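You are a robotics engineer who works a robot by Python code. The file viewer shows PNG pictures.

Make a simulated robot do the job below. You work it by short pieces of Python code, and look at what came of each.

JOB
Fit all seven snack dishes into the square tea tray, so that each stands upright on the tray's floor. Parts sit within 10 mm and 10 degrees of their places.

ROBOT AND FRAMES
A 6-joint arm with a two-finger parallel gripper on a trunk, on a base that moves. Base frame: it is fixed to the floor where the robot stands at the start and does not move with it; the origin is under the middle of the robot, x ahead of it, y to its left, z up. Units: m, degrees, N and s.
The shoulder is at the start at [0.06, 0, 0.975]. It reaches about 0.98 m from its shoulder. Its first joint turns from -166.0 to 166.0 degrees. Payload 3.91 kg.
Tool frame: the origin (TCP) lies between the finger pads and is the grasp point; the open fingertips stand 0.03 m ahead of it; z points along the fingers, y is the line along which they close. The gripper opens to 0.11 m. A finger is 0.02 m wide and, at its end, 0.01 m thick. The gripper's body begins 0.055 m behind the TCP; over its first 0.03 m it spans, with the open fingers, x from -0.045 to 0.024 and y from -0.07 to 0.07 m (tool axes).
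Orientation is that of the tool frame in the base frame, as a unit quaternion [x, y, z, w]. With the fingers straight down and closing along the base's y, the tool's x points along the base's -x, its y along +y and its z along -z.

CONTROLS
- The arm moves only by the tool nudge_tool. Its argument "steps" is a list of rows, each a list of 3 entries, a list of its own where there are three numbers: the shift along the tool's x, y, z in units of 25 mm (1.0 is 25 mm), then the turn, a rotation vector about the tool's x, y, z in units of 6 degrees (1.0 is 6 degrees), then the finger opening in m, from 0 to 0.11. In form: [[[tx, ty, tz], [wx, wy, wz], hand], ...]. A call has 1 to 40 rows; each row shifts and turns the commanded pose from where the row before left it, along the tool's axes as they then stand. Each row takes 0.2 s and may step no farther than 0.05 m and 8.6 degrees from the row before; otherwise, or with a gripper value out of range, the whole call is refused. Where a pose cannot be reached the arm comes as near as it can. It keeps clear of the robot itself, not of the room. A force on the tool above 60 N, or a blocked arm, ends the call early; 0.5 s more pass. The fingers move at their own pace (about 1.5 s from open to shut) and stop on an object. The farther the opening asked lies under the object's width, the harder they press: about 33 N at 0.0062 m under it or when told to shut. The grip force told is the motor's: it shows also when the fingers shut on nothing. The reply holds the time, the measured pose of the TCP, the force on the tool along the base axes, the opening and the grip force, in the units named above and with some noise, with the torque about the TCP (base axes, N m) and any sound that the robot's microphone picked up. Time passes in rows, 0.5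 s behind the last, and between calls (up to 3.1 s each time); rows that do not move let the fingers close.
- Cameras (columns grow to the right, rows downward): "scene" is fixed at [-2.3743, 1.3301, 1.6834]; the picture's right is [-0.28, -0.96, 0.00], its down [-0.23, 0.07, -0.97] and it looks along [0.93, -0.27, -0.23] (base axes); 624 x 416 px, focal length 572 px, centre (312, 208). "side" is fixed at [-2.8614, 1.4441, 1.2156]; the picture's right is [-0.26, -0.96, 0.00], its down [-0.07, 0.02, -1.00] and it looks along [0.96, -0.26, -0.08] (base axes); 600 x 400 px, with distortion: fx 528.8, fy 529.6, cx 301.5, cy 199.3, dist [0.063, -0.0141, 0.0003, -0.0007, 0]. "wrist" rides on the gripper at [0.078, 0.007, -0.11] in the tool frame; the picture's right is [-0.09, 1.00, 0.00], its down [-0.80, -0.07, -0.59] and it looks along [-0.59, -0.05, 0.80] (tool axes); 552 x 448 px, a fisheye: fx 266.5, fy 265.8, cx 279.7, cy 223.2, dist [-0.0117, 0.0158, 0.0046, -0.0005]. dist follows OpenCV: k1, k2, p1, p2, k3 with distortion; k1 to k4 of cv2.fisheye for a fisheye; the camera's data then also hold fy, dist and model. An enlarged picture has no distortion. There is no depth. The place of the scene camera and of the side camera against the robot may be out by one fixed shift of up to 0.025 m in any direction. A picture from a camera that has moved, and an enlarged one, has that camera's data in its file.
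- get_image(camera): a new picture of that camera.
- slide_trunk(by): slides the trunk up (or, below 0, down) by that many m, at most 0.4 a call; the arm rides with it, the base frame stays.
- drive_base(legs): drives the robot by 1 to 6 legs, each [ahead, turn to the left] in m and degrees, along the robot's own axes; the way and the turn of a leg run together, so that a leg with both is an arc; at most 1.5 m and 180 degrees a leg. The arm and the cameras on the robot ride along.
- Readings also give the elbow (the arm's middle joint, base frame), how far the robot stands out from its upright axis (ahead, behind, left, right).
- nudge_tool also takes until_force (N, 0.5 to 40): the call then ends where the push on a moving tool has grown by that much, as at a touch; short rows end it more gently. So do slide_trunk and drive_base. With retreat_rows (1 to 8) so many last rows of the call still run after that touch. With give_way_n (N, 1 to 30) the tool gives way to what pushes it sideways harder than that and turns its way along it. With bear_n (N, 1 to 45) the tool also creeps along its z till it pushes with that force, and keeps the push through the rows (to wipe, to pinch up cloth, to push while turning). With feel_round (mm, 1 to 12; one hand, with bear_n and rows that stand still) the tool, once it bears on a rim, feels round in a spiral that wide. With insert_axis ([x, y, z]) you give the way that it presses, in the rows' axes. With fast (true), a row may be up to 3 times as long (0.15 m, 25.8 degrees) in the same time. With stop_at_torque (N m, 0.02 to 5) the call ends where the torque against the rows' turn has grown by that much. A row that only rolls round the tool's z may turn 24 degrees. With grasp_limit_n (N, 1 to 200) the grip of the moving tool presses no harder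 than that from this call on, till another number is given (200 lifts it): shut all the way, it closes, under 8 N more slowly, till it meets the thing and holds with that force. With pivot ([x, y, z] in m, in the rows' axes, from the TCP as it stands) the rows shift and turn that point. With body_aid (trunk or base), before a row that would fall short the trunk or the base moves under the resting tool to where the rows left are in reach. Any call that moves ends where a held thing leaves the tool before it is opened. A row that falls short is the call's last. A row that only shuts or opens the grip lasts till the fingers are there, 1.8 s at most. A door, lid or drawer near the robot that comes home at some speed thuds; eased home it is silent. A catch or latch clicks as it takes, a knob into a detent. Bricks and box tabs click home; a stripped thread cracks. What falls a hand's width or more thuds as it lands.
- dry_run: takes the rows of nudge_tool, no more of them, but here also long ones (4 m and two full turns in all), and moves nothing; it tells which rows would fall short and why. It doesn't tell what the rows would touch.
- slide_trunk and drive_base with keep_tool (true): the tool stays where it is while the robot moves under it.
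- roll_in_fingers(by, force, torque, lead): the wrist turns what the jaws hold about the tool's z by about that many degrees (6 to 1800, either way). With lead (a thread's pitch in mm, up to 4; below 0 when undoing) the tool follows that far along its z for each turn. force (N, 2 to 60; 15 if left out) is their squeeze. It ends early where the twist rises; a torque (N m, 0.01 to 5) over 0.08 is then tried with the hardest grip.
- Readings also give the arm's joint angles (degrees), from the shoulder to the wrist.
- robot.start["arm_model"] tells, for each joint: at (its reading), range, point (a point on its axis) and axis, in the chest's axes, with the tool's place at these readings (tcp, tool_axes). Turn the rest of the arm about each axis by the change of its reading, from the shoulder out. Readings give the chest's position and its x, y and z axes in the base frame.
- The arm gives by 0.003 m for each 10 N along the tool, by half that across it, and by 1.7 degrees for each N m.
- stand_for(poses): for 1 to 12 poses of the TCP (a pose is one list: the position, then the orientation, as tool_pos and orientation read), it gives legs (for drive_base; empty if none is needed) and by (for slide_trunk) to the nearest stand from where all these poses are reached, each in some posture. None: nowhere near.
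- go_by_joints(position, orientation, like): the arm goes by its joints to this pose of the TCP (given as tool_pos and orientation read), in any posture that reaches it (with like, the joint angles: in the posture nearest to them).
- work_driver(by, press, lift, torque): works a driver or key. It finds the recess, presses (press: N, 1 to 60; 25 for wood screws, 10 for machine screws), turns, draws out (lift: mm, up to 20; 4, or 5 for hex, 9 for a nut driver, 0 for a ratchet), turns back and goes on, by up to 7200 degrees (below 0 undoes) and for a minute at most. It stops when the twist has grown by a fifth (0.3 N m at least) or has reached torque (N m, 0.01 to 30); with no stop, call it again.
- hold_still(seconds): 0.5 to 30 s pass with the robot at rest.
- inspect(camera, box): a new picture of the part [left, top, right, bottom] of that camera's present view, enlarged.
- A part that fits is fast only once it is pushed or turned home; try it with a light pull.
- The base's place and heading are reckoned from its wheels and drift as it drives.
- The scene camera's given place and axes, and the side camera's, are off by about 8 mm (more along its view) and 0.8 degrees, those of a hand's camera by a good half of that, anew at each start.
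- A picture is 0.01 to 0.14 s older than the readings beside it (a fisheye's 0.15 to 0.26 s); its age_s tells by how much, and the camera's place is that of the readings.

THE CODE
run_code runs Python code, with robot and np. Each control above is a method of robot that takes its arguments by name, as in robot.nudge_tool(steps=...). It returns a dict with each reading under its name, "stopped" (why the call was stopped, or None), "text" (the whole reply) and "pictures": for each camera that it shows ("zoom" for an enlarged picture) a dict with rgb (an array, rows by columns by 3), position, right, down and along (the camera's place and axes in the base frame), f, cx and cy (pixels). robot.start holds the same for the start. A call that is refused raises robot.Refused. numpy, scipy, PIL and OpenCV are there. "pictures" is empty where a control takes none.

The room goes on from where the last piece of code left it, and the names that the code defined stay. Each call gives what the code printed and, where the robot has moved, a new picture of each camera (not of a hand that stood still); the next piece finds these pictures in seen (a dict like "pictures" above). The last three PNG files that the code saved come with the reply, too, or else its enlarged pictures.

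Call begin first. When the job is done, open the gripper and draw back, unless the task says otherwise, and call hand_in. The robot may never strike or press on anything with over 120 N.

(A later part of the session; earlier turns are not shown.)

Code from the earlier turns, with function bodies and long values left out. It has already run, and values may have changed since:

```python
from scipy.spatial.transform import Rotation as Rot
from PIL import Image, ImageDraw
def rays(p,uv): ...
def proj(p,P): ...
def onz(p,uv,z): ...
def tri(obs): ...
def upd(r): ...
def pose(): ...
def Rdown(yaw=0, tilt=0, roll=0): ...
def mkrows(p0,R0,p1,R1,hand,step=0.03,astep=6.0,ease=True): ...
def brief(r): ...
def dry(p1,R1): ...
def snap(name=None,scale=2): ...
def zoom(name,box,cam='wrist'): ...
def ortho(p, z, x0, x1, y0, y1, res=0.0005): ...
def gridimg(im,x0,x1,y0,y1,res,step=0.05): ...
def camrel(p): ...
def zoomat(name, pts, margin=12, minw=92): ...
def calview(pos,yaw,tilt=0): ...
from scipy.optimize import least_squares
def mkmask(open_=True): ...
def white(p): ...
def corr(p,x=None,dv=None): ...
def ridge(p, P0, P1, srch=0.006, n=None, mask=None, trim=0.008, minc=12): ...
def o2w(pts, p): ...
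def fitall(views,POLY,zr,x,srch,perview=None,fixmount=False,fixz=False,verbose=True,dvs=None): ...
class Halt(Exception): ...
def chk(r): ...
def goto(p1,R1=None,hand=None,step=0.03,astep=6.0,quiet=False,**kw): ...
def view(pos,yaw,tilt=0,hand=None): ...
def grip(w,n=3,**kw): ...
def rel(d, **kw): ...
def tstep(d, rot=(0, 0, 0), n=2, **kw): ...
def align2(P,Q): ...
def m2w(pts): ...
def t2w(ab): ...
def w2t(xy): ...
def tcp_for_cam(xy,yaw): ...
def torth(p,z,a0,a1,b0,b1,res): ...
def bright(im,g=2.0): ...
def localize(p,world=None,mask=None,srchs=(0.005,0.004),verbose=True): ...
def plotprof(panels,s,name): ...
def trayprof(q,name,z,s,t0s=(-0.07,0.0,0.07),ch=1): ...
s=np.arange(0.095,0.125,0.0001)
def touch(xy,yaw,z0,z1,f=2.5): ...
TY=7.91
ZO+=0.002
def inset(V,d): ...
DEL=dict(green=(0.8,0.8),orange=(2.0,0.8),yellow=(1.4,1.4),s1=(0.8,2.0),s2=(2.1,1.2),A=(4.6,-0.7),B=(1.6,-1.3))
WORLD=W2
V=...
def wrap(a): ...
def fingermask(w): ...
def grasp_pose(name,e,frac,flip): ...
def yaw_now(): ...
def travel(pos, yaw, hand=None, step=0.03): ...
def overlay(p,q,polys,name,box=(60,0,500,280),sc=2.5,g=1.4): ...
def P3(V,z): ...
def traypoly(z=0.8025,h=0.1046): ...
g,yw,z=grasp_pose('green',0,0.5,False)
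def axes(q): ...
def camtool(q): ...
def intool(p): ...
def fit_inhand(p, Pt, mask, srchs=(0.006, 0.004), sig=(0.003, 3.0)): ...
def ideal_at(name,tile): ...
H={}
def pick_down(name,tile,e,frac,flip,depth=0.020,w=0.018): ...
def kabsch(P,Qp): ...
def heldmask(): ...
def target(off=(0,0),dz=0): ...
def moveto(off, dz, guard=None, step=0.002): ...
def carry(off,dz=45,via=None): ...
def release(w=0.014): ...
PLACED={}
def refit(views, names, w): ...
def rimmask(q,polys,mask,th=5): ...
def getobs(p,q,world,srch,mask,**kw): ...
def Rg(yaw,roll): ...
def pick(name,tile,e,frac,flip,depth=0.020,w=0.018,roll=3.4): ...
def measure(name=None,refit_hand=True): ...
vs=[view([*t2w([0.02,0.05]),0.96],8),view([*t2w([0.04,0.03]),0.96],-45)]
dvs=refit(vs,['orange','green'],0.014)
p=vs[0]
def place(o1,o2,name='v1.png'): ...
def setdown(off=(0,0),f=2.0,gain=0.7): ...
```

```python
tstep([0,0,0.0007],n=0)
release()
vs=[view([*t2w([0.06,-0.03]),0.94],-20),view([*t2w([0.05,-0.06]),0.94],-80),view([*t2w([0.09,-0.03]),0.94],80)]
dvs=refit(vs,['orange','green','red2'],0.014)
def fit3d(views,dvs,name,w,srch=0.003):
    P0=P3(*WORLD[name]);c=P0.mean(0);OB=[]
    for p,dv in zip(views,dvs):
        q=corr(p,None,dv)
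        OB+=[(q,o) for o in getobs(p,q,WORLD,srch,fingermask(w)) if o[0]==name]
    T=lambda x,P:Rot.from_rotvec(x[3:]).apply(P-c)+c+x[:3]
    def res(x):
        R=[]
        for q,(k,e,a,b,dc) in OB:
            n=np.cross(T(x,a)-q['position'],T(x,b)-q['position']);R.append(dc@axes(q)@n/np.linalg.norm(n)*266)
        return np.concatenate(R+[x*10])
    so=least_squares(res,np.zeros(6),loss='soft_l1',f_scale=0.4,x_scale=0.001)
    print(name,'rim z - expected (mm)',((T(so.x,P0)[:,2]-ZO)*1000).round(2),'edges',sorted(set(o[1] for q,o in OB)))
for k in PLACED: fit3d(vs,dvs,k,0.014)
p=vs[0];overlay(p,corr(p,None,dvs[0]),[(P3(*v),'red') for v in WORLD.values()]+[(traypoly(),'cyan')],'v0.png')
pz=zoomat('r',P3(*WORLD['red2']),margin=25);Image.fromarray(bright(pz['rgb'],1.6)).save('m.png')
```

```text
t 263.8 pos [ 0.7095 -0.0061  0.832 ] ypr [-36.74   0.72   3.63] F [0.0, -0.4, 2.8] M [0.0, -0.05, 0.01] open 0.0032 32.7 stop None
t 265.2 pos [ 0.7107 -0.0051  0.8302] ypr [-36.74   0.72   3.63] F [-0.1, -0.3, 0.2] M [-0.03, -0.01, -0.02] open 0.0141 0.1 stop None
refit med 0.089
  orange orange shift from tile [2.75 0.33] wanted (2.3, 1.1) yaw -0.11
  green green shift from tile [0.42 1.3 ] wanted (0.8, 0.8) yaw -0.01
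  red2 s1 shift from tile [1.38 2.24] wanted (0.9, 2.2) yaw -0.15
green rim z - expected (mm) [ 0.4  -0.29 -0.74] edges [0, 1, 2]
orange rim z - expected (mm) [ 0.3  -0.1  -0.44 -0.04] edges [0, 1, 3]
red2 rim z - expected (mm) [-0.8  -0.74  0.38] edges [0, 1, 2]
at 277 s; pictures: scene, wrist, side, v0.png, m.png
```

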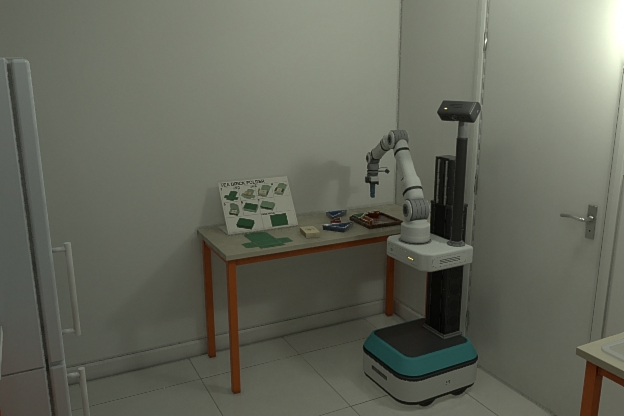

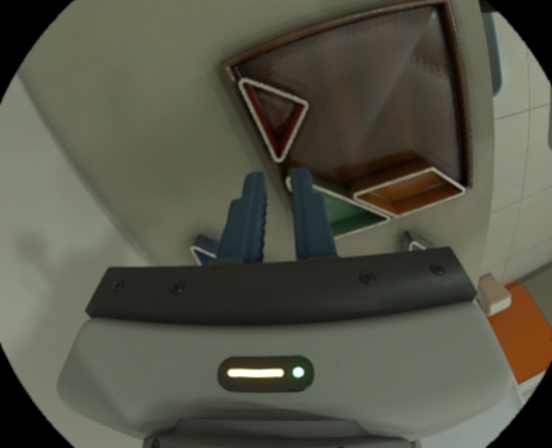

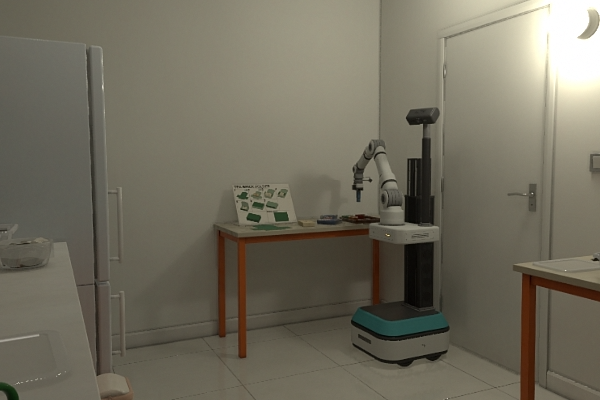

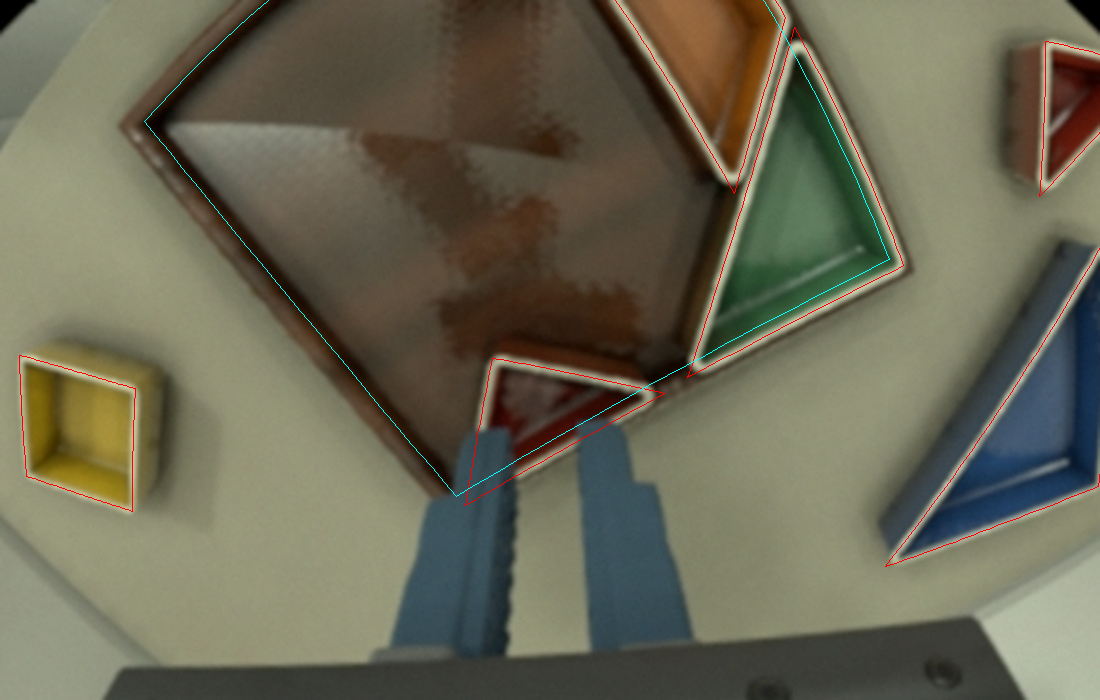

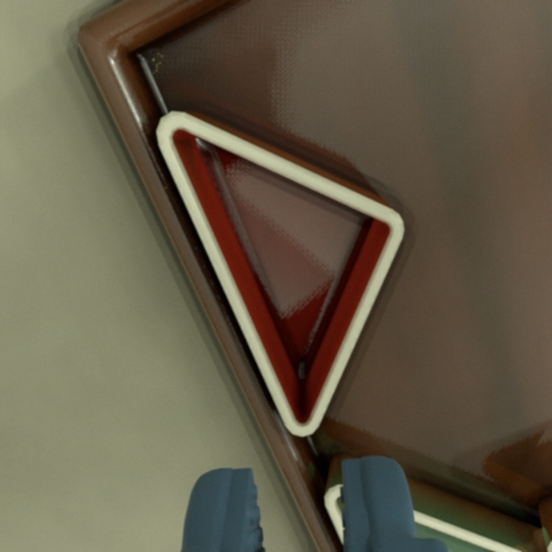

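```python
V,z=WORLD['yellow'];WORLD['yellow']=(np.roll(V,-1,0),z)
DEL['yellow']=(1.7,1.4)
travel([0.66,-0.05,0.93],10)
pick('yellow','yellow',0,0.5,False)
place((-10,-3),(-1.5,0),'v2.png')
```

```text
t 280.5 pos [ 0.661  -0.0498  0.9293] ypr [10.21 -0.13  0.22] F [0.4, -0.3, 0.4] M [0.04, -0.02, 0.02] open 0.0141 0.2 stop None
grasp [ 0.6037 -0.2113  0.8197] -46.532898503310435
loc n 44 med 0.097 [-0.2 -1.2  0.7] [-0.04  0.    0.02]
corr [-0.4852  0.4929  0.2721] [-0.029  -0.0766 -0.2762]
t 286.0 pos [ 0.602  -0.2119  0.8652] ypr [-46.82  -0.03   3.39] F [-0.1, 0.1, -0.2] M [0.03, 0.0, -0.02] open 0.0184 0.0 stop None
t 288.4 pos [ 0.6012 -0.2091  0.8201] ypr [-46.82   0.12   3.45] F [-0.4, 0.4, 0.2] M [0.02, 0.02, 0.0] open 0.0184 0.0 stop None
loc n 38 med 0.111 [ 0.4 -0.3 -0.3] [0.01 0.04 0.03]
inhand pts [(0, 9), (2, 22), (3, 22)] med 0.117 shift [-0.06  0.07  0.29] rot [-0.03 -0.07  0.09]
[[ 32.5013  -0.8273  10.9487]
 [-36.1373  -0.3907  10.8046]
 [-35.7096  68.1348  14.7474]
 [ 32.929   67.6981  14.8915]]
t 290.3 pos [ 0.6013 -0.2094  0.8198] ypr [-46.82   0.06   3.6 ] F [-0.6, 0.4, 0.9] M [0.05, -0.04, 0.04] open 0.0033 32.9 stop None
t 291.9 pos [ 0.6027 -0.2091  0.8381] ypr [-46.66   0.22   3.4 ] F [0.2, 0.0, -1.7] M [-0.02, 0.01, 0.0] open 0.0033 32.9 stop None
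t 292.9 pos [ 0.6028 -0.2093  0.8385] ypr [-46.66   0.22   3.4 ] F [0.8, 1.1, -1.6] M [-0.04, -0.01, 0.03] open 0.0033 32.5 stop None
inhand pts [(2, 22), (3, 22)] med 0.09 shift [0.25 0.1  0.  ] rot [-0.15 -0.04  0.43]
[[ 32.7642  -0.7822  10.9808]
 [-35.8756  -0.8605  10.783 ]
 [-35.9647  67.6764  14.5436]
 [ 32.6751  67.7548  14.7414]]
t 298.3 pos [0.6525 0.0268 0.8685] ypr [-36.87   0.     2.9 ] F [0.7, 0.1, -1.1] M [-0.06, 0.01, -0.01] open 0.0033 33.2 stop None
loc n 98 med 0.083 [-0.6 -0.2  1.2] [0.02 0.04 0.07]
inhand pts [(1, 8), (2, 17), (3, 22)] med 0.086 shift [-0.17  0.24  0.17] rot [-0.01 -0.09 -0.08]
  dish off target (a,b) mm [-8.08 -4.6 ] yaw 0.2 dz [37.8 38.  37.6 37.4] F [0.0, -0.4, -1.1] M [-0.05, 0.01, -0.02]
t 301.4 pos [0.6497 0.0278 0.8332] ypr [-36.86   0.22   3.19] F [0.3, 0.2, -0.9] M [0.01, 0.08, 0.01] open 0.0033 32.7 stop None
loc n 89 med 0.087 [ 0.3  0.3 -0.3] [-0.04  0.08  0.03]
inhand pts [(1, 8), (2, 22), (3, 22)] med 0.053 shift [-0.06  0.12  0.27] rot [0.2  0.32 0.13]
  dish off target (a,b) mm [-10.41  -2.52] yaw 0.0 dz [1.8 1.5 1.4 1.7] F [-0.2, -0.6, -1.2] M [-0.03, 0.05, -0.02]
t 303.5 pos [0.6566 0.031  0.8333] ypr [-36.87  -0.11   4.02] F [-0.1, 0.7, -1.2] M [-0.07, 0.0, -0.01] open 0.0033 33.0 stop None
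loc n 81 med 0.08 [ 0.  -1.1  0.8] [-0.02  0.01  0.1 ]
inhand pts [(3, 22)] med 0.036 shift [ 0.01 -0.    0.  ] rot [-0.01 -0.    0.03]
  dish off target (a,b) mm [-2.26 -0.33] yaw 0.03 dz [2.2 2.2 2.7 2.8] F [-0.3, 0.3, -1.1] M [-0.05, 0.0, -0.01]
at 304 s; pictures: scene, wrist, side, v1.png, v2.png
```

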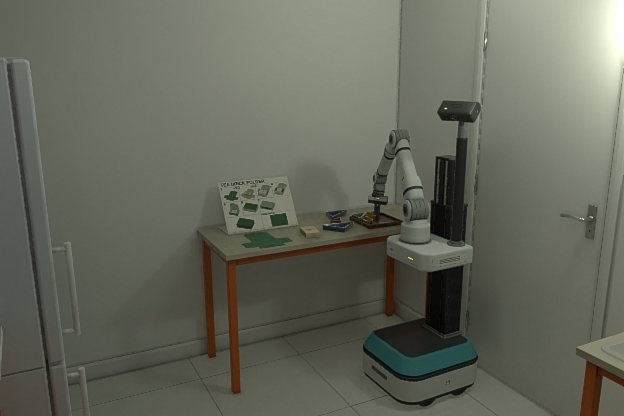

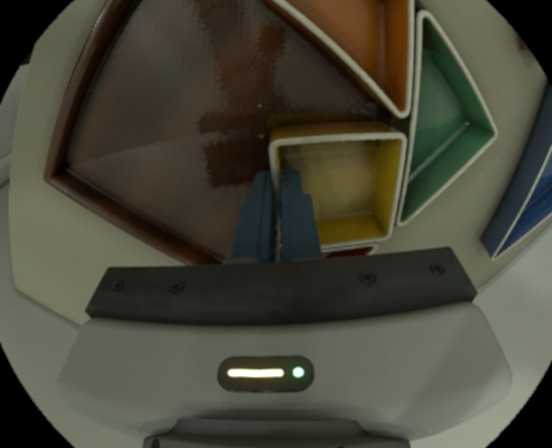

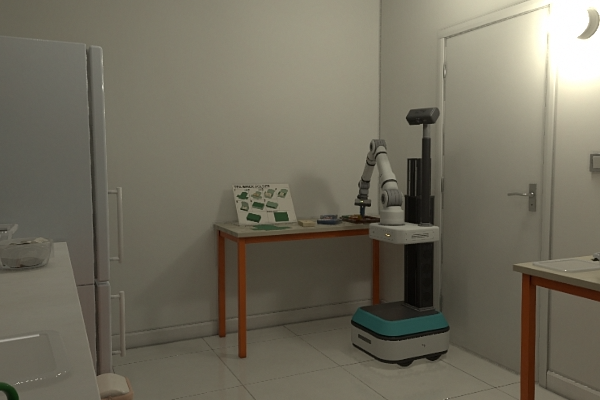

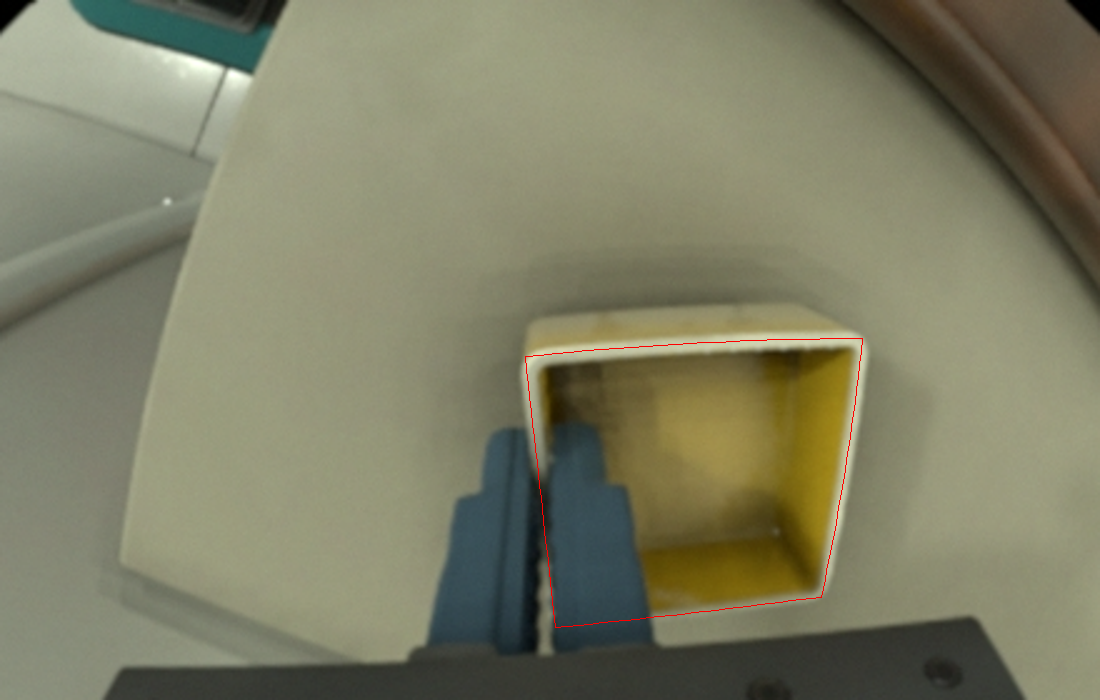

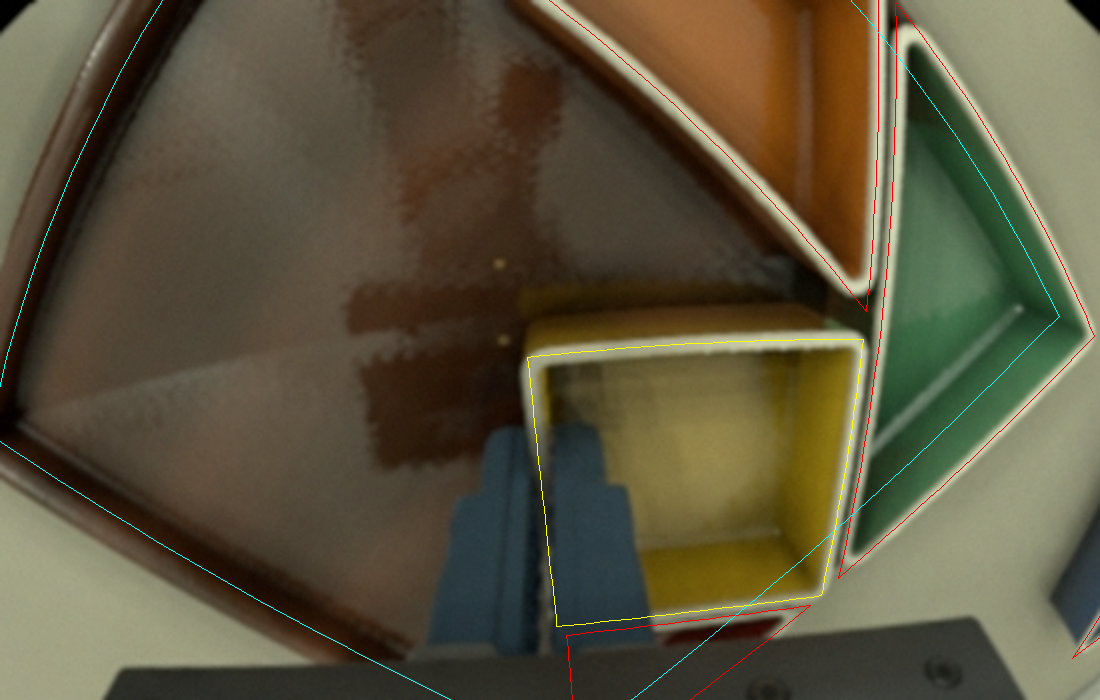

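```python
def setdown(off=(0,0),f=2.0,gain=0.8):
    tp1,tR1=kabsch(H['P'],target(off,0));d=tp1-H['tp'];dR=(tR1*H['tR'].inv()).as_rotvec(degrees=True)
    tstep([d[0]*gain,d[1]*gain,0],dR*gain,n=0)
    r=rel([0,0,d[2]-0.004],step=0.001,until_force=f)
    measure(refit_hand=False)
    dz=(H['Pw'][:,2]-ZO).mean()
    if not r['stopped'] or dz>0.0022: raise Halt('not on the floor')
    return r
setdown((0.3,0.2),gain=1.0)
release()
vs=[view([*t2w([0.06,0.0]),0.94],8),view([*t2w([0.05,-0.03]),0.94],-80),view([*t2w([0.06,0.04]),0.94],80)]
dvs=refit(vs,list(PLACED),0.014)
for k in PLACED: fit3d(vs,dvs,k,0.014)
p=vs[-1];overlay(p,corr(p,None,dvs[-1]),[(P3(*v),'red') for v in WORLD.values()]+[(traypoly(),'cyan')],'v0.png')
pz=zoom('r',[170,0,390,220]);Image.fromarray(bright(pz['rgb'],1.4)).resize((1000,1000),Image.BICUBIC).save('m.png')
```

```text
t 304.7 pos [0.66   0.0329 0.8342] ypr [-36.88  -0.33   3.37] F [0.4, -0.3, -0.7] M [-0.01, 0.03, 0.01] open 0.0033 33.1 stop None
t 306.3 pos [0.6601 0.031  0.8302] ypr [-36.88  -0.25   3.59] F [-1.1, 0.2, 0.3] M [0.05, -0.01, 0.01] open 0.0033 32.8 stop stopped in row 5: the force on the tool changed by as much as was asked; the commanded pose now lies on the row's line, as far along as the tool got
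loc n 78 med 0.105 [-0.1 -0.3  0.2] [ 0.03 -0.1  -0.1 ]
  dish off target (a,b) mm [1.1  0.94] yaw -0.05 dz [-1.4 -1.2 -0.9 -1.1] F [0.0, 0.7, -0.2] M [0.05, 0.0, 0.03]
t 308.1 pos [0.6601 0.0309 0.8301] ypr [-36.88  -0.25   3.59] F [-0.4, -0.9, 0.2] M [0.02, 0.02, -0.01] open 0.0142 0.0 stop None
refit med 0.079
  green green shift from tile [0.95 1.8 ] wanted (0.8, 0.8) yaw 0.15
  orange orange shift from tile [3.47 0.52] wanted (2.3, 1.1) yaw 0.16
  red2 s1 shift from tile [1.28 3.09] wanted (0.9, 2.2) yaw -0.09
  yellow yellow shift from tile [3.13 2.67] wanted (1.7, 1.4) yaw -0.0
green rim z - expected (mm) [ 1.08 -0.38  0.2 ] edges [1, 2]
orange rim z - expected (mm) [-0.17  0.31 -0.22 -0.7 ] edges [0, 1, 3]
red2 rim z - expected (mm) [-0.15  0.08 -0.22] edges [0, 2]
yellow rim z - expected (mm) [ 0.67 -0.06 -0.85 -0.12] edges [0, 3]
at 322 s; pictures: scene, wrist, side, v0.png, m.png
```

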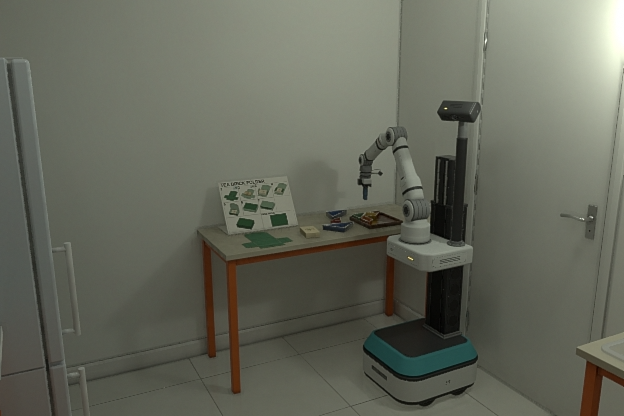

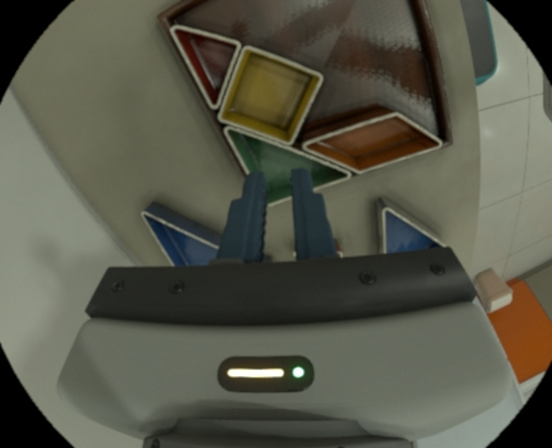

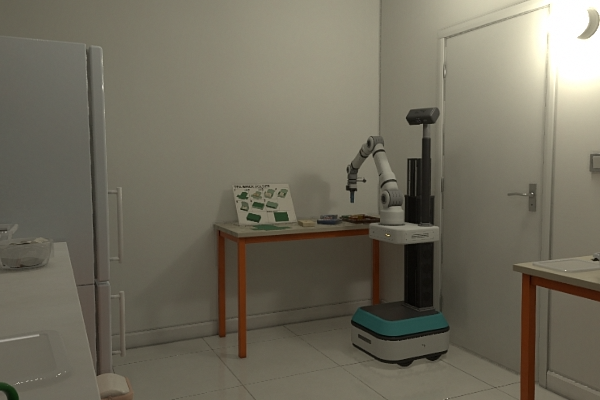

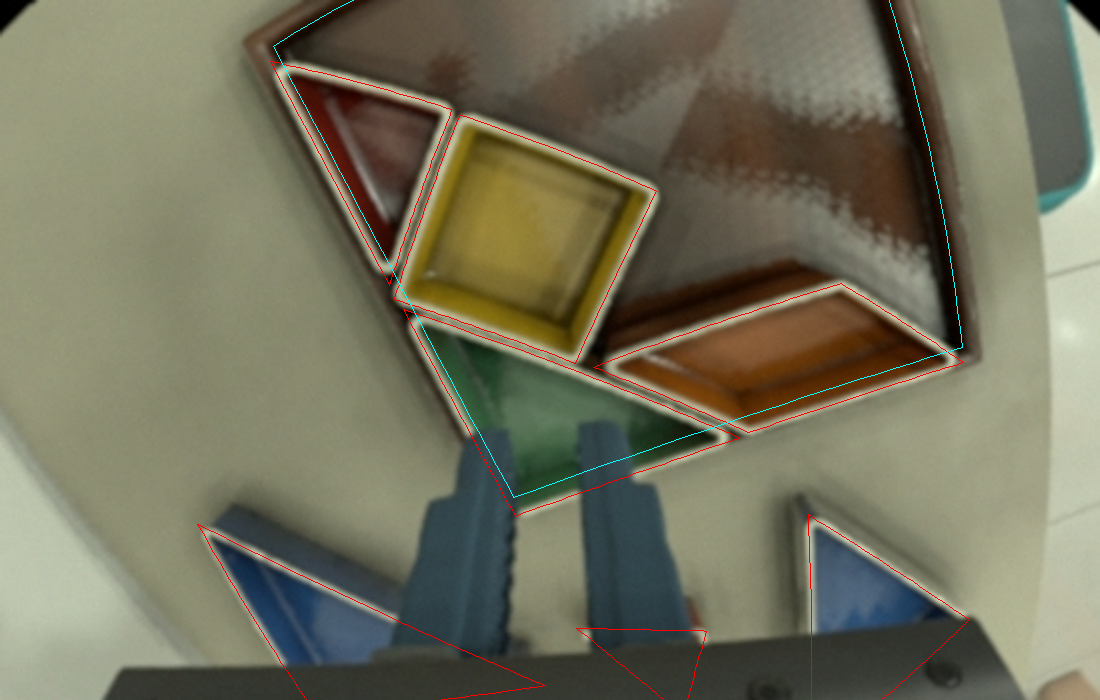

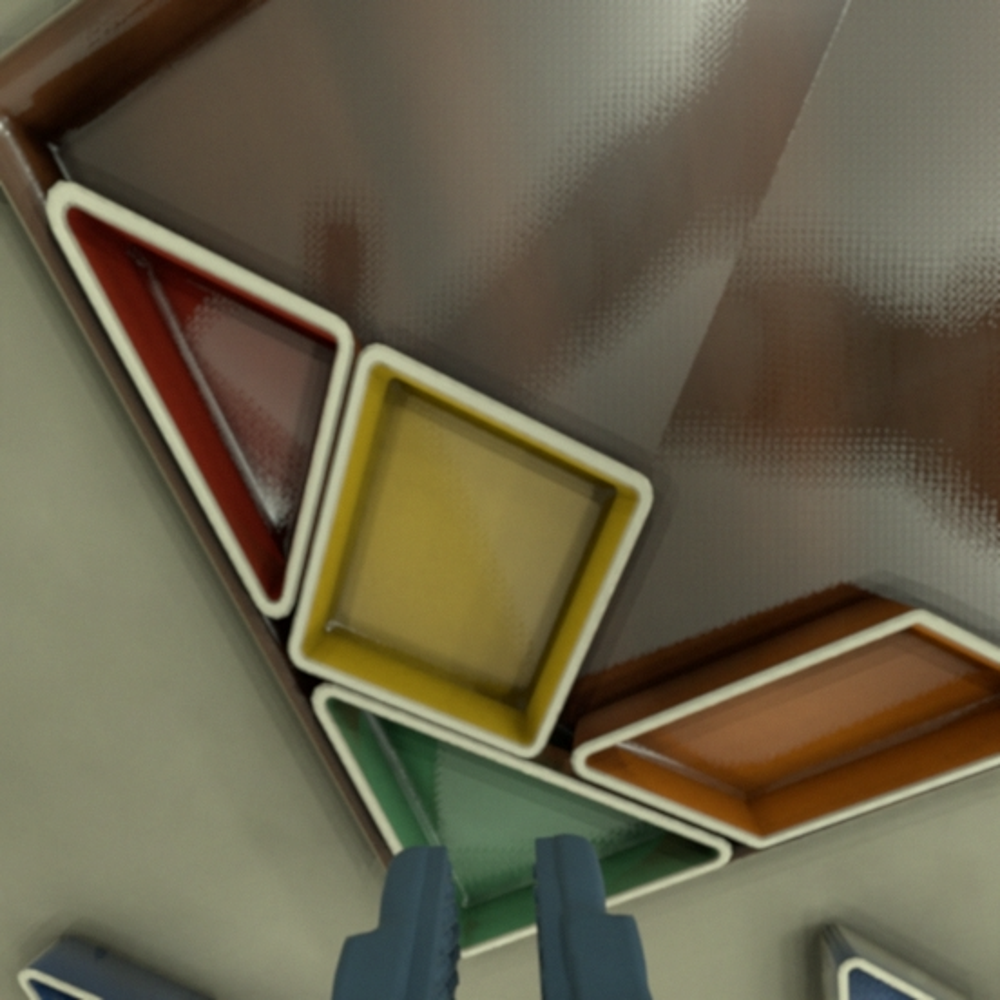

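```python
DEL['s2']=(2.7,1.1)
travel([0.66,0.18,0.93],-10)
pick('red1','s2',1,0.65,False)
place((-11,-4.5),(-2,-0.8),'v2.png')
```

```text
t 325.2 pos [0.6592 0.1807 0.9323] ypr [-9.76 -0.02 -0.23] F [0.4, 0.2, -0.5] M [-0.04, 0.01, -0.01] open 0.0142 0.1 stop None
grasp [0.6534 0.2837 0.8197] -107.42735350720339
loc n 198 med 0.106 [ 0.2 -0.3 -0.2] [ 0.07 -0.02 -0.07]
corr [-1.7975  0.2184  0.6455] [-0.3802 -0.1329  0.3182]
t 331.8 pos [0.6495 0.2858 0.8642] ypr [-107.18   -0.18    3.72] F [0.1, 0.1, -0.1] M [-0.02, 0.02, -0.01] open 0.0182 0.2 stop None
t 334.1 pos [0.653  0.2835 0.8188] ypr [-107.18   -0.18    3.72] F [0.0, 0.1, -0.6] M [0.03, -0.01, -0.01] open 0.0182 0.1 stop None
loc n 145 med 0.092 [ 0.7 -0.5 -1.1] [ 0.15 -0.03 -0.1 ]
inhand pts [(0, 23), (1, 9), (2, 7)] med 0.115 shift [ 0.48 -0.   -0.4 ] rot [-0.07 -0.05  0.09]
[[-23.4604  63.8174  13.6902]
 [ 42.2561  -0.8247   9.5885]
 [-22.9882  -1.2973   9.5807]]
t 336.0 pos [0.653  0.2834 0.8191] ypr [-107.09   -0.25    3.81] F [0.1, -0.1, 0.7] M [0.0, -0.09, -0.03] open 0.0034 33.2 stop None
t 337.5 pos [0.6531 0.2849 0.8404] ypr [-107.34   -0.01    3.69] F [1.1, -0.1, -0.4] M [-0.01, 0.0, -0.01] open 0.0034 32.8 stop None
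t 338.5 pos [0.6533 0.285  0.8407] ypr [-107.34   -0.01    3.69] F [0.0, -0.9, 0.0] M [0.03, 0.02, -0.02] open 0.0034 32.8 stop None
inhand pts [(0, 30), (1, 5), (2, 12)] med 0.121 shift [ 0.22  0.32 -0.21] rot [ 0.43 -0.13 -0.65]
[[-22.5198  64.539   13.9126]
 [ 42.4682  -0.8132   9.469 ]
 [-22.7771  -0.5445   9.3171]]
t 343.6 pos [0.6028 0.0612 0.866 ] ypr [-37.34  -0.02   4.24] F [-0.5, 0.1, 0.2] M [-0.01, -0.01, 0.03] open 0.0034 33.6 stop None
loc n 137 med 0.115 [0.3 0.  2.2] [-0.14  0.12 -0.03]
inhand pts [(0, 24), (1, 5), (2, 12)] med 0.086 shift [-0.19  0.12  0.43] rot [ 0.6   0.26 -0.1 ]
  dish off target (a,b) mm [-10.57  -5.44] yaw 0.03 dz [36.9 37.7 37.6] F [0.8, -0.7, 0.4] M [-0.03, 0.03, 0.01]
t 346.8 pos [0.6021 0.0628 0.8326] ypr [-37.38   0.06   4.82] F [-0.5, -1.2, 0.6] M [0.01, 0.04, 0.01] open 0.0034 33.3 stop None
loc n 77 med 0.079 [-0.3 -1.   0.9] [-0.01 -0.07 -0.04]
inhand pts [(0, 30), (1, 5), (2, 13)] med 0.097 shift [-0.25 -0.04  0.83] rot [0.14 0.34 0.19]
  dish off target (a,b) mm [-10.4   -3.69] yaw -0.14 dz [0.9 1.7 1.1] F [0.2, -0.1, -0.6] M [-0.01, 0.01, -0.03]
t 349.2 pos [0.6088 0.0664 0.8323] ypr [-37.25  -0.42   4.86] F [0.0, 0.1, -0.5] M [-0.03, 0.02, 0.03] open 0.0034 33.4 stop None
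loc n 76 med 0.082 [ 0.5 -0.1 -1.5] [-0.1   0.02 -0.02]
inhand pts [(0, 30), (1, 5)] med 0.044 shift [-0.06  0.09 -0.  ] rot [-0.    0.   -0.04]
  dish off target (a,b) mm [-2.77 -1.05] yaw -0.15 dz [2.5 2.5 2.5] F [-0.3, 0.8, -0.4] M [-0.02, 0.03, 0.0]
at 350 s; pictures: scene, wrist, side, v1.png, v2.png
```

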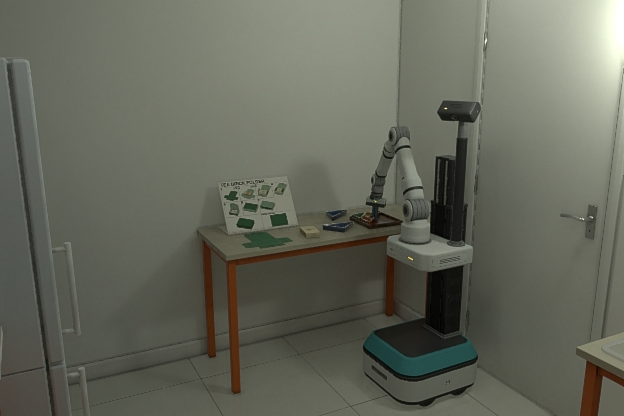

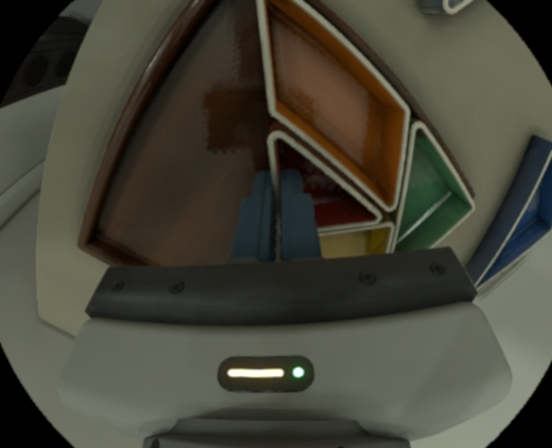

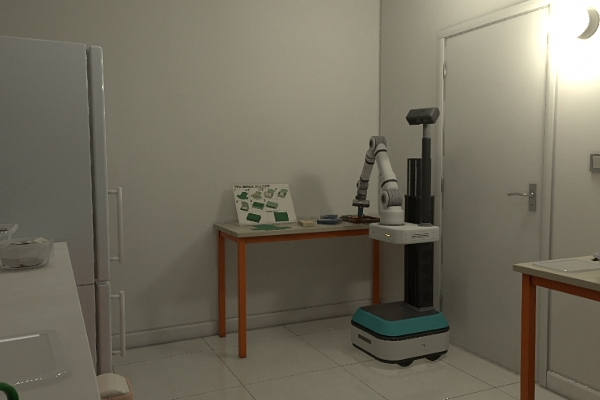

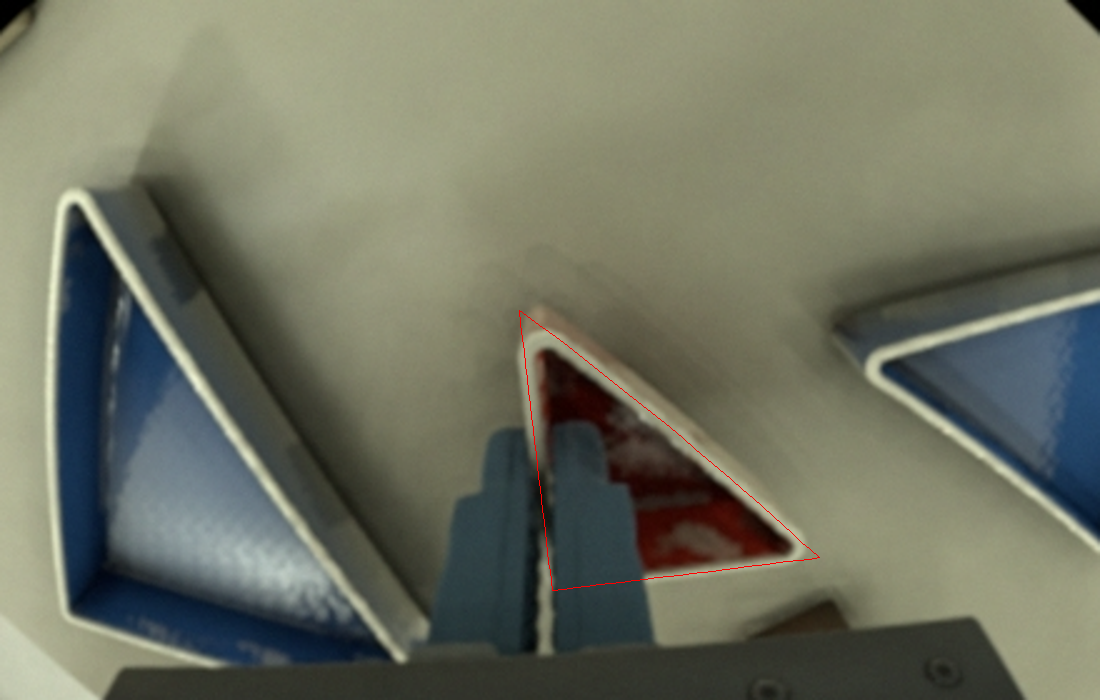

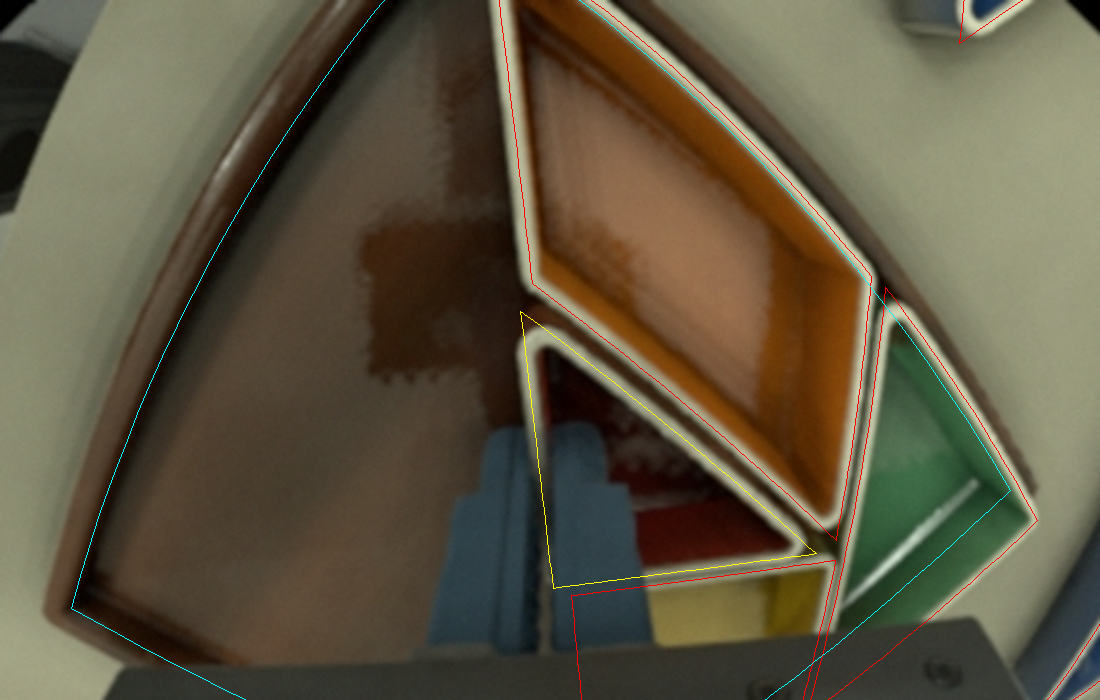

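```python
setdown((0,0),gain=0.85)
release()
vs=[view([*t2w([0.03,0.0]),0.96],8),view([*t2w([0.0,0.0]),0.97],-80),view([*t2w([0.0,0.04]),0.97],80)]
dvs=refit(vs,list(PLACED),0.014)
for k in PLACED: fit3d(vs,dvs,k,0.014)
p=vs[-1];overlay(p,corr(p,None,dvs[-1]),[(P3(*v),'red') for v in WORLD.values()]+[(traypoly(),'cyan')],'v0.png')
pz=zoom('r',[160,0,380,220]);Image.fromarray(bright(pz['rgb'],1.4)).resize((1000,1000),Image.BICUBIC).save('m.png')
```

```text
t 350.4 pos [0.6117 0.0675 0.833 ] ypr [-37.4   -0.41   4.86] F [0.2, 0.2, -1.4] M [-0.02, 0.01, -0.02] open 0.0034 32.9 stop None
t 351.8 pos [0.6118 0.0676 0.8317] ypr [-37.25  -0.38   4.97] F [0.4, -0.2, 0.3] M [-0.03, 0.03, 0.03] open 0.0034 33.1 stop stopped in row 4: the force on the tool changed by as much as was asked; the commanded pose now lies on the row's line, as far along as the tool got
loc n 75 med 0.09 [-0.7  0.1  0.5] [-0.05  0.01 -0.13]
  dish off target (a,b) mm [ 0.12 -0.37] yaw -0.12 dz [1.  1.2 1.1] F [0.0, 0.8, 1.1] M [-0.02, -0.02, 0.0]
t 353.6 pos [0.6117 0.0675 0.8314] ypr [-37.4   -0.56   5.15] F [-0.6, 0.0, -0.7] M [-0.03, -0.01, 0.01] open 0.0142 0.2 stop None
refit med 0.054
  green green shift from tile [0.97 1.81] wanted (0.8, 0.8) yaw 0.17
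  orange orange shift from tile [3.87 0.22] wanted (2.3, 1.1) yaw -0.07
  red2 s1 shift from tile [1.36 3.21] wanted (0.9, 2.2) yaw -0.02
  yellow yellow shift from tile [3.22 2.76] wanted (1.7, 1.4) yaw 0.06
  red1 s2 shift from tile [3.29 1.2 ] wanted (2.7, 1.1) yaw -0.08
green rim z - expected (mm) [ 0.42 -0.12 -0.18] edges [1, 2]
orange rim z - expected (mm) [ 0.04  0.07 -0.23 -0.26] edges [0, 3]
red2 rim z - expected (mm) [-0.07  0.52  0.25] edges [0, 2]
yellow rim z - expected (mm) [-0.27 -0.09 -0.09 -0.27] edges [0]
red1 rim z - expected (mm) [0.08 0.17 0.08] edges [1]
at 367 s; pictures: scene, wrist, side, v0.png, m.png
```

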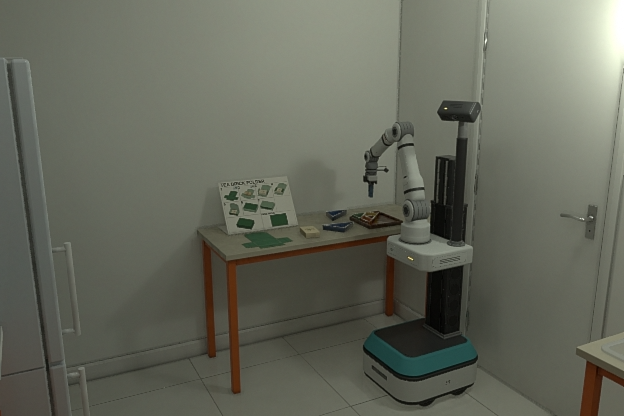

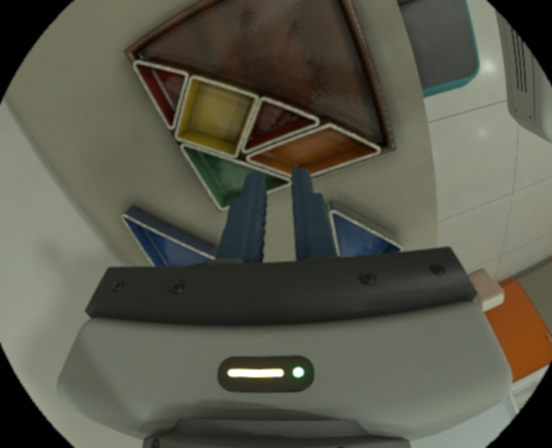

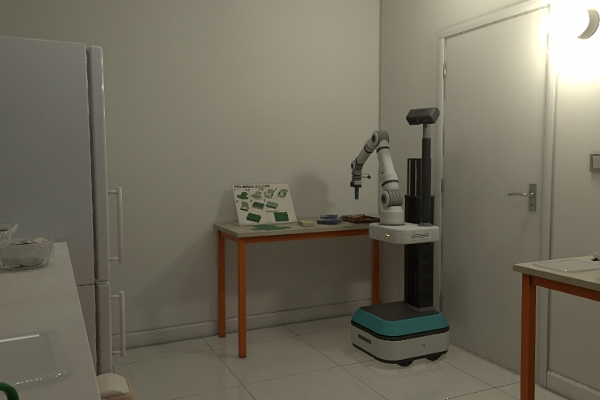

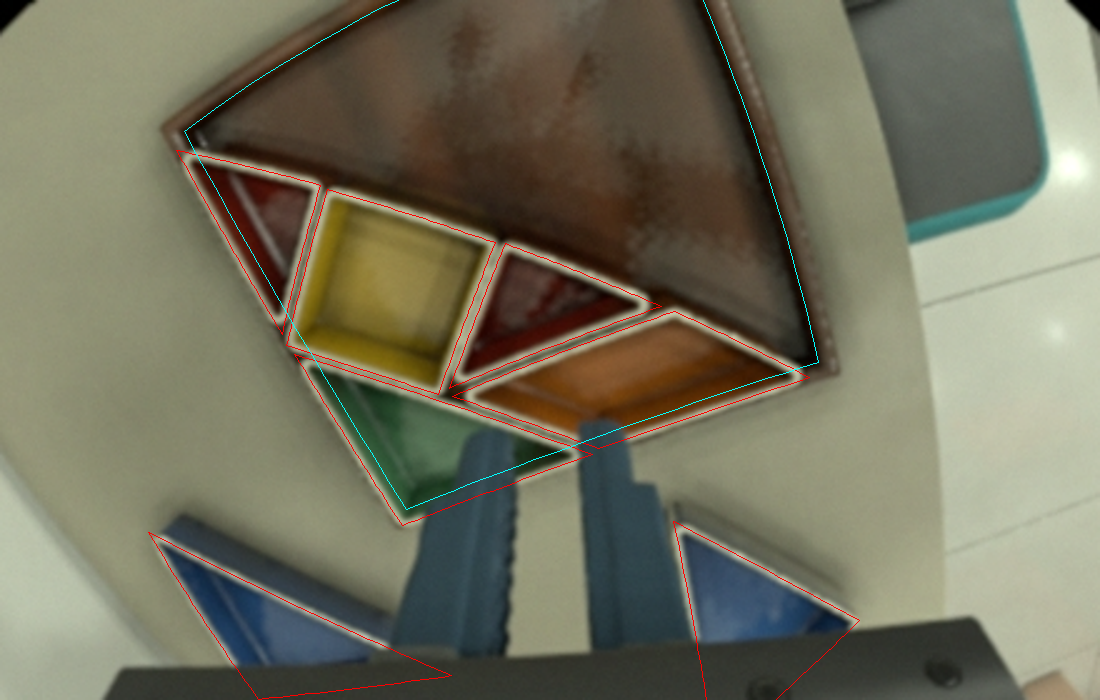

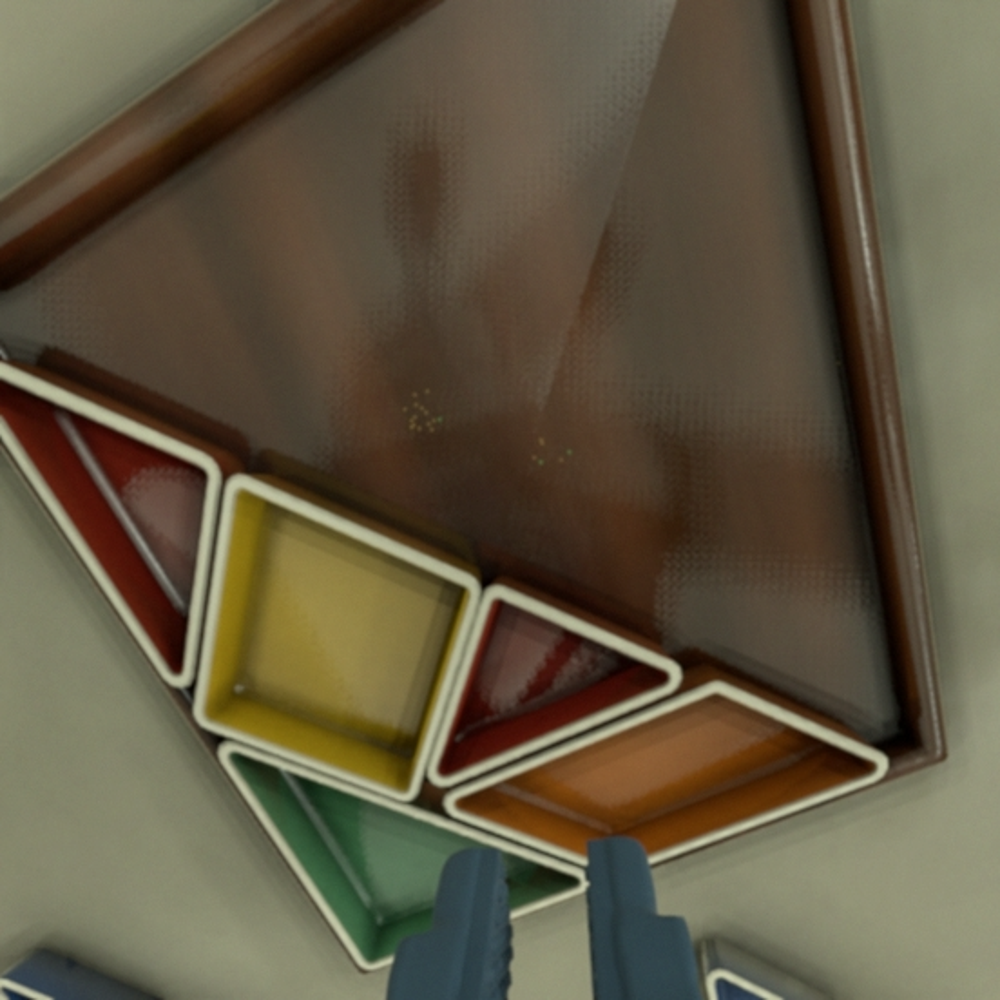

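```python
def traycheck(w):
    pan=[]
    for name,ab,yaw in [('N',(-0.105,-0.06),TY+90),('R',(-0.06,-0.105),TY)]:
        xy=tcp_for_cam(t2w(ab),yaw)
        p=view([xy[0],xy[1],0.96],yaw)
        pz=zoom('T'+name,[170,0,390,220])
        dv=localize(p,mask=fingermask(w),srchs=(0.004,0.003));q=corr(pz,None,dv)
        pan.append((name,trayprof(q,name,0.802,s,t0s=(-0.07,-0.02,0.03))))
    plotprof(pan,s*1000,'pl.png')
traycheck(0.014)
```

```text
loc n 129 med 0.096 [ 0.7  0.1 -1.5] [ 0.01 -0.1  -0.06]
loc n 159 med 0.103 [ 1.4  0.7 -1.6] [ 0.07 -0.11  0.04]
at 372 s; pictures: scene, wrist, side, pl.png
```

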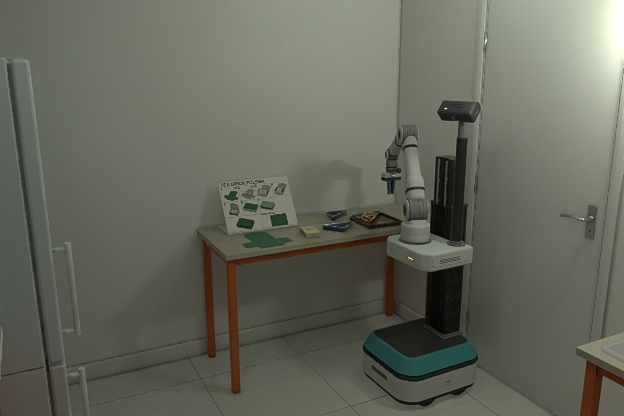

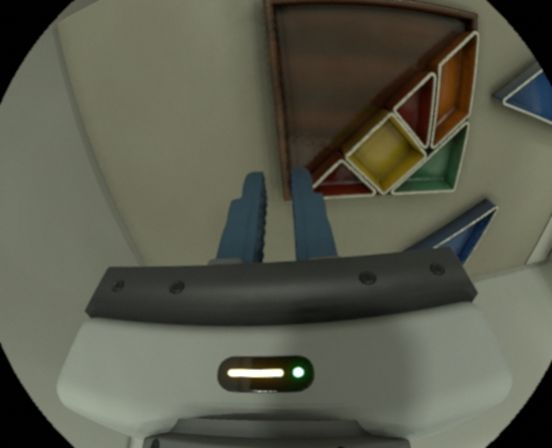

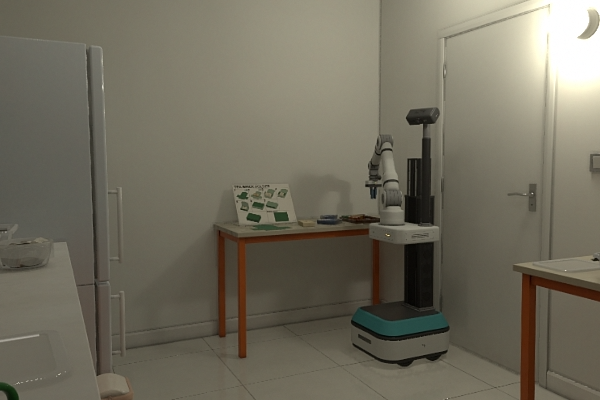

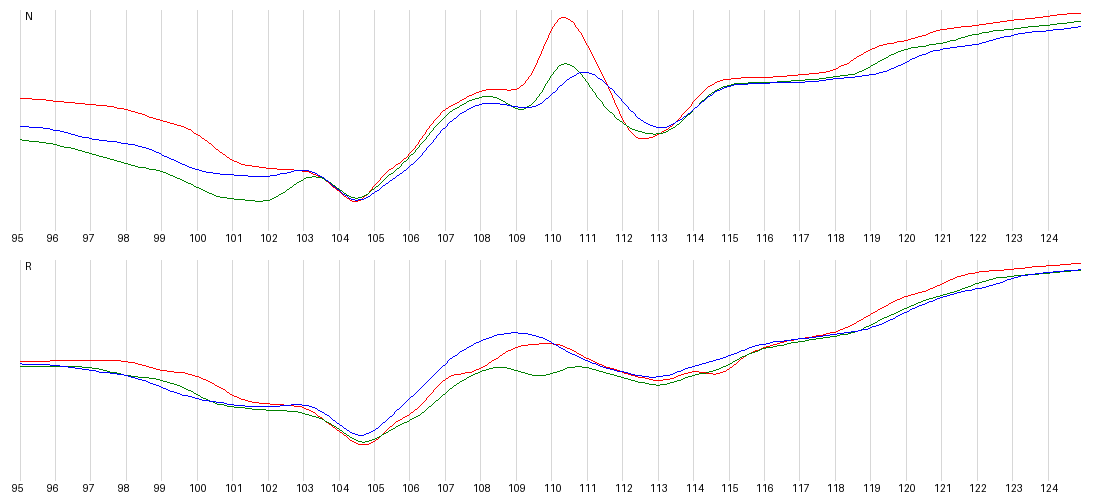

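```python
TC=t2w([0.0006,0.00035])
DEL['A']=(4.6,-0.7)
travel([0.58,0.2,0.93],-30)
pick('blue1','A',2,0.34,False)
carry((-6.5,3),dz=37)
measure('v2.png')
```

```text
t 375.0 pos [0.5776 0.2015 0.9276] ypr [-30.02  -0.36  -0.02] F [0.3, -0.1, 1.0] M [0.02, 0.03, -0.01] open 0.0142 0.0 stop None
grasp [0.5262 0.2676 0.8197] -44.23017718607747
loc n 79 med 0.081 [-0.7  0.5  0.2] [ 0.02  0.01 -0.01]
corr [ 0.2957 -0.3564 -0.736 ] [ 0.0672 -0.1599  0.0426]
t 378.8 pos [0.5238 0.2649 0.8652] ypr [-44.45   0.28   3.72] F [0.1, -0.4, 0.4] M [-0.03, -0.01, 0.01] open 0.0182 0.0 stop None
t 381.2 pos [0.5255 0.2674 0.8196] ypr [-44.29   0.34   3.57] F [-0.5, 0.9, -0.5] M [0.02, -0.05, 0.03] open 0.0182 0.1 stop None
loc n 64 med 0.083 [-0.5 -0.8 -0.6] [-0.    0.06  0.02]
inhand pts [(0, 40), (1, 46), (2, 26)] med 0.075 shift [ 0.01 -0.15 -0.03] rot [-0.17 -0.1  -0.05]
[[-91.0588  -0.6391   9.2618]
 [ 47.8751 137.492   18.473 ]
 [ 47.6234  -0.9505  10.2607]]
t 383.1 pos [0.5255 0.2673 0.8196] ypr [-44.3    0.28   3.72] F [-0.3, -0.2, 0.4] M [0.05, -0.05, 0.03] open 0.0036 33.1 stop None
t 384.6 pos [0.526  0.2678 0.8395] ypr [-44.29   0.45   3.53] F [0.1, 0.0, -1.3] M [-0.06, 0.03, -0.03] open 0.0036 33.0 stop None
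t 385.6 pos [0.526  0.2679 0.8392] ypr [-44.29   0.45   3.53] F [-0.1, 0.5, -1.7] M [-0.04, 0.06, 0.04] open 0.0036 33.0 stop None
inhand pts [(0, 40), (1, 46), (2, 6)] med 0.07 shift [-0.02  0.38  0.12] rot [ 0.36 -0.22  0.25]
[[-91.0568  -0.7334   9.0206]
 [ 47.2421 137.9332  19.635 ]
 [ 47.6206  -0.4549  10.5551]]
t 391.7 pos [0.5988 0.0098 0.8671] ypr [-127.1     0.88    3.89] F [0.2, -0.6, -2.4] M [0.08, 0.12, 0.02] open 0.0036 33.1 stop None
loc n 78 med 0.124 [ 0.   0.5 -0.7] [ 0.01 -0.03 -0.15]
inhand pts [(0, 32), (1, 46), (2, 6)] med 0.062 shift [ 0.01  0.15 -0.04] rot [-0.16  0.17 -0.06]
  dish off target (a,b) mm [-5.41  2.97] yaw -0.25 dz [36.6 38.3 37.3] F [1.0, -0.3, -1.9] M [0.06, 0.08, 0.01]
at 392 s; pictures: scene, wrist, side, v1.png, v2.png
```

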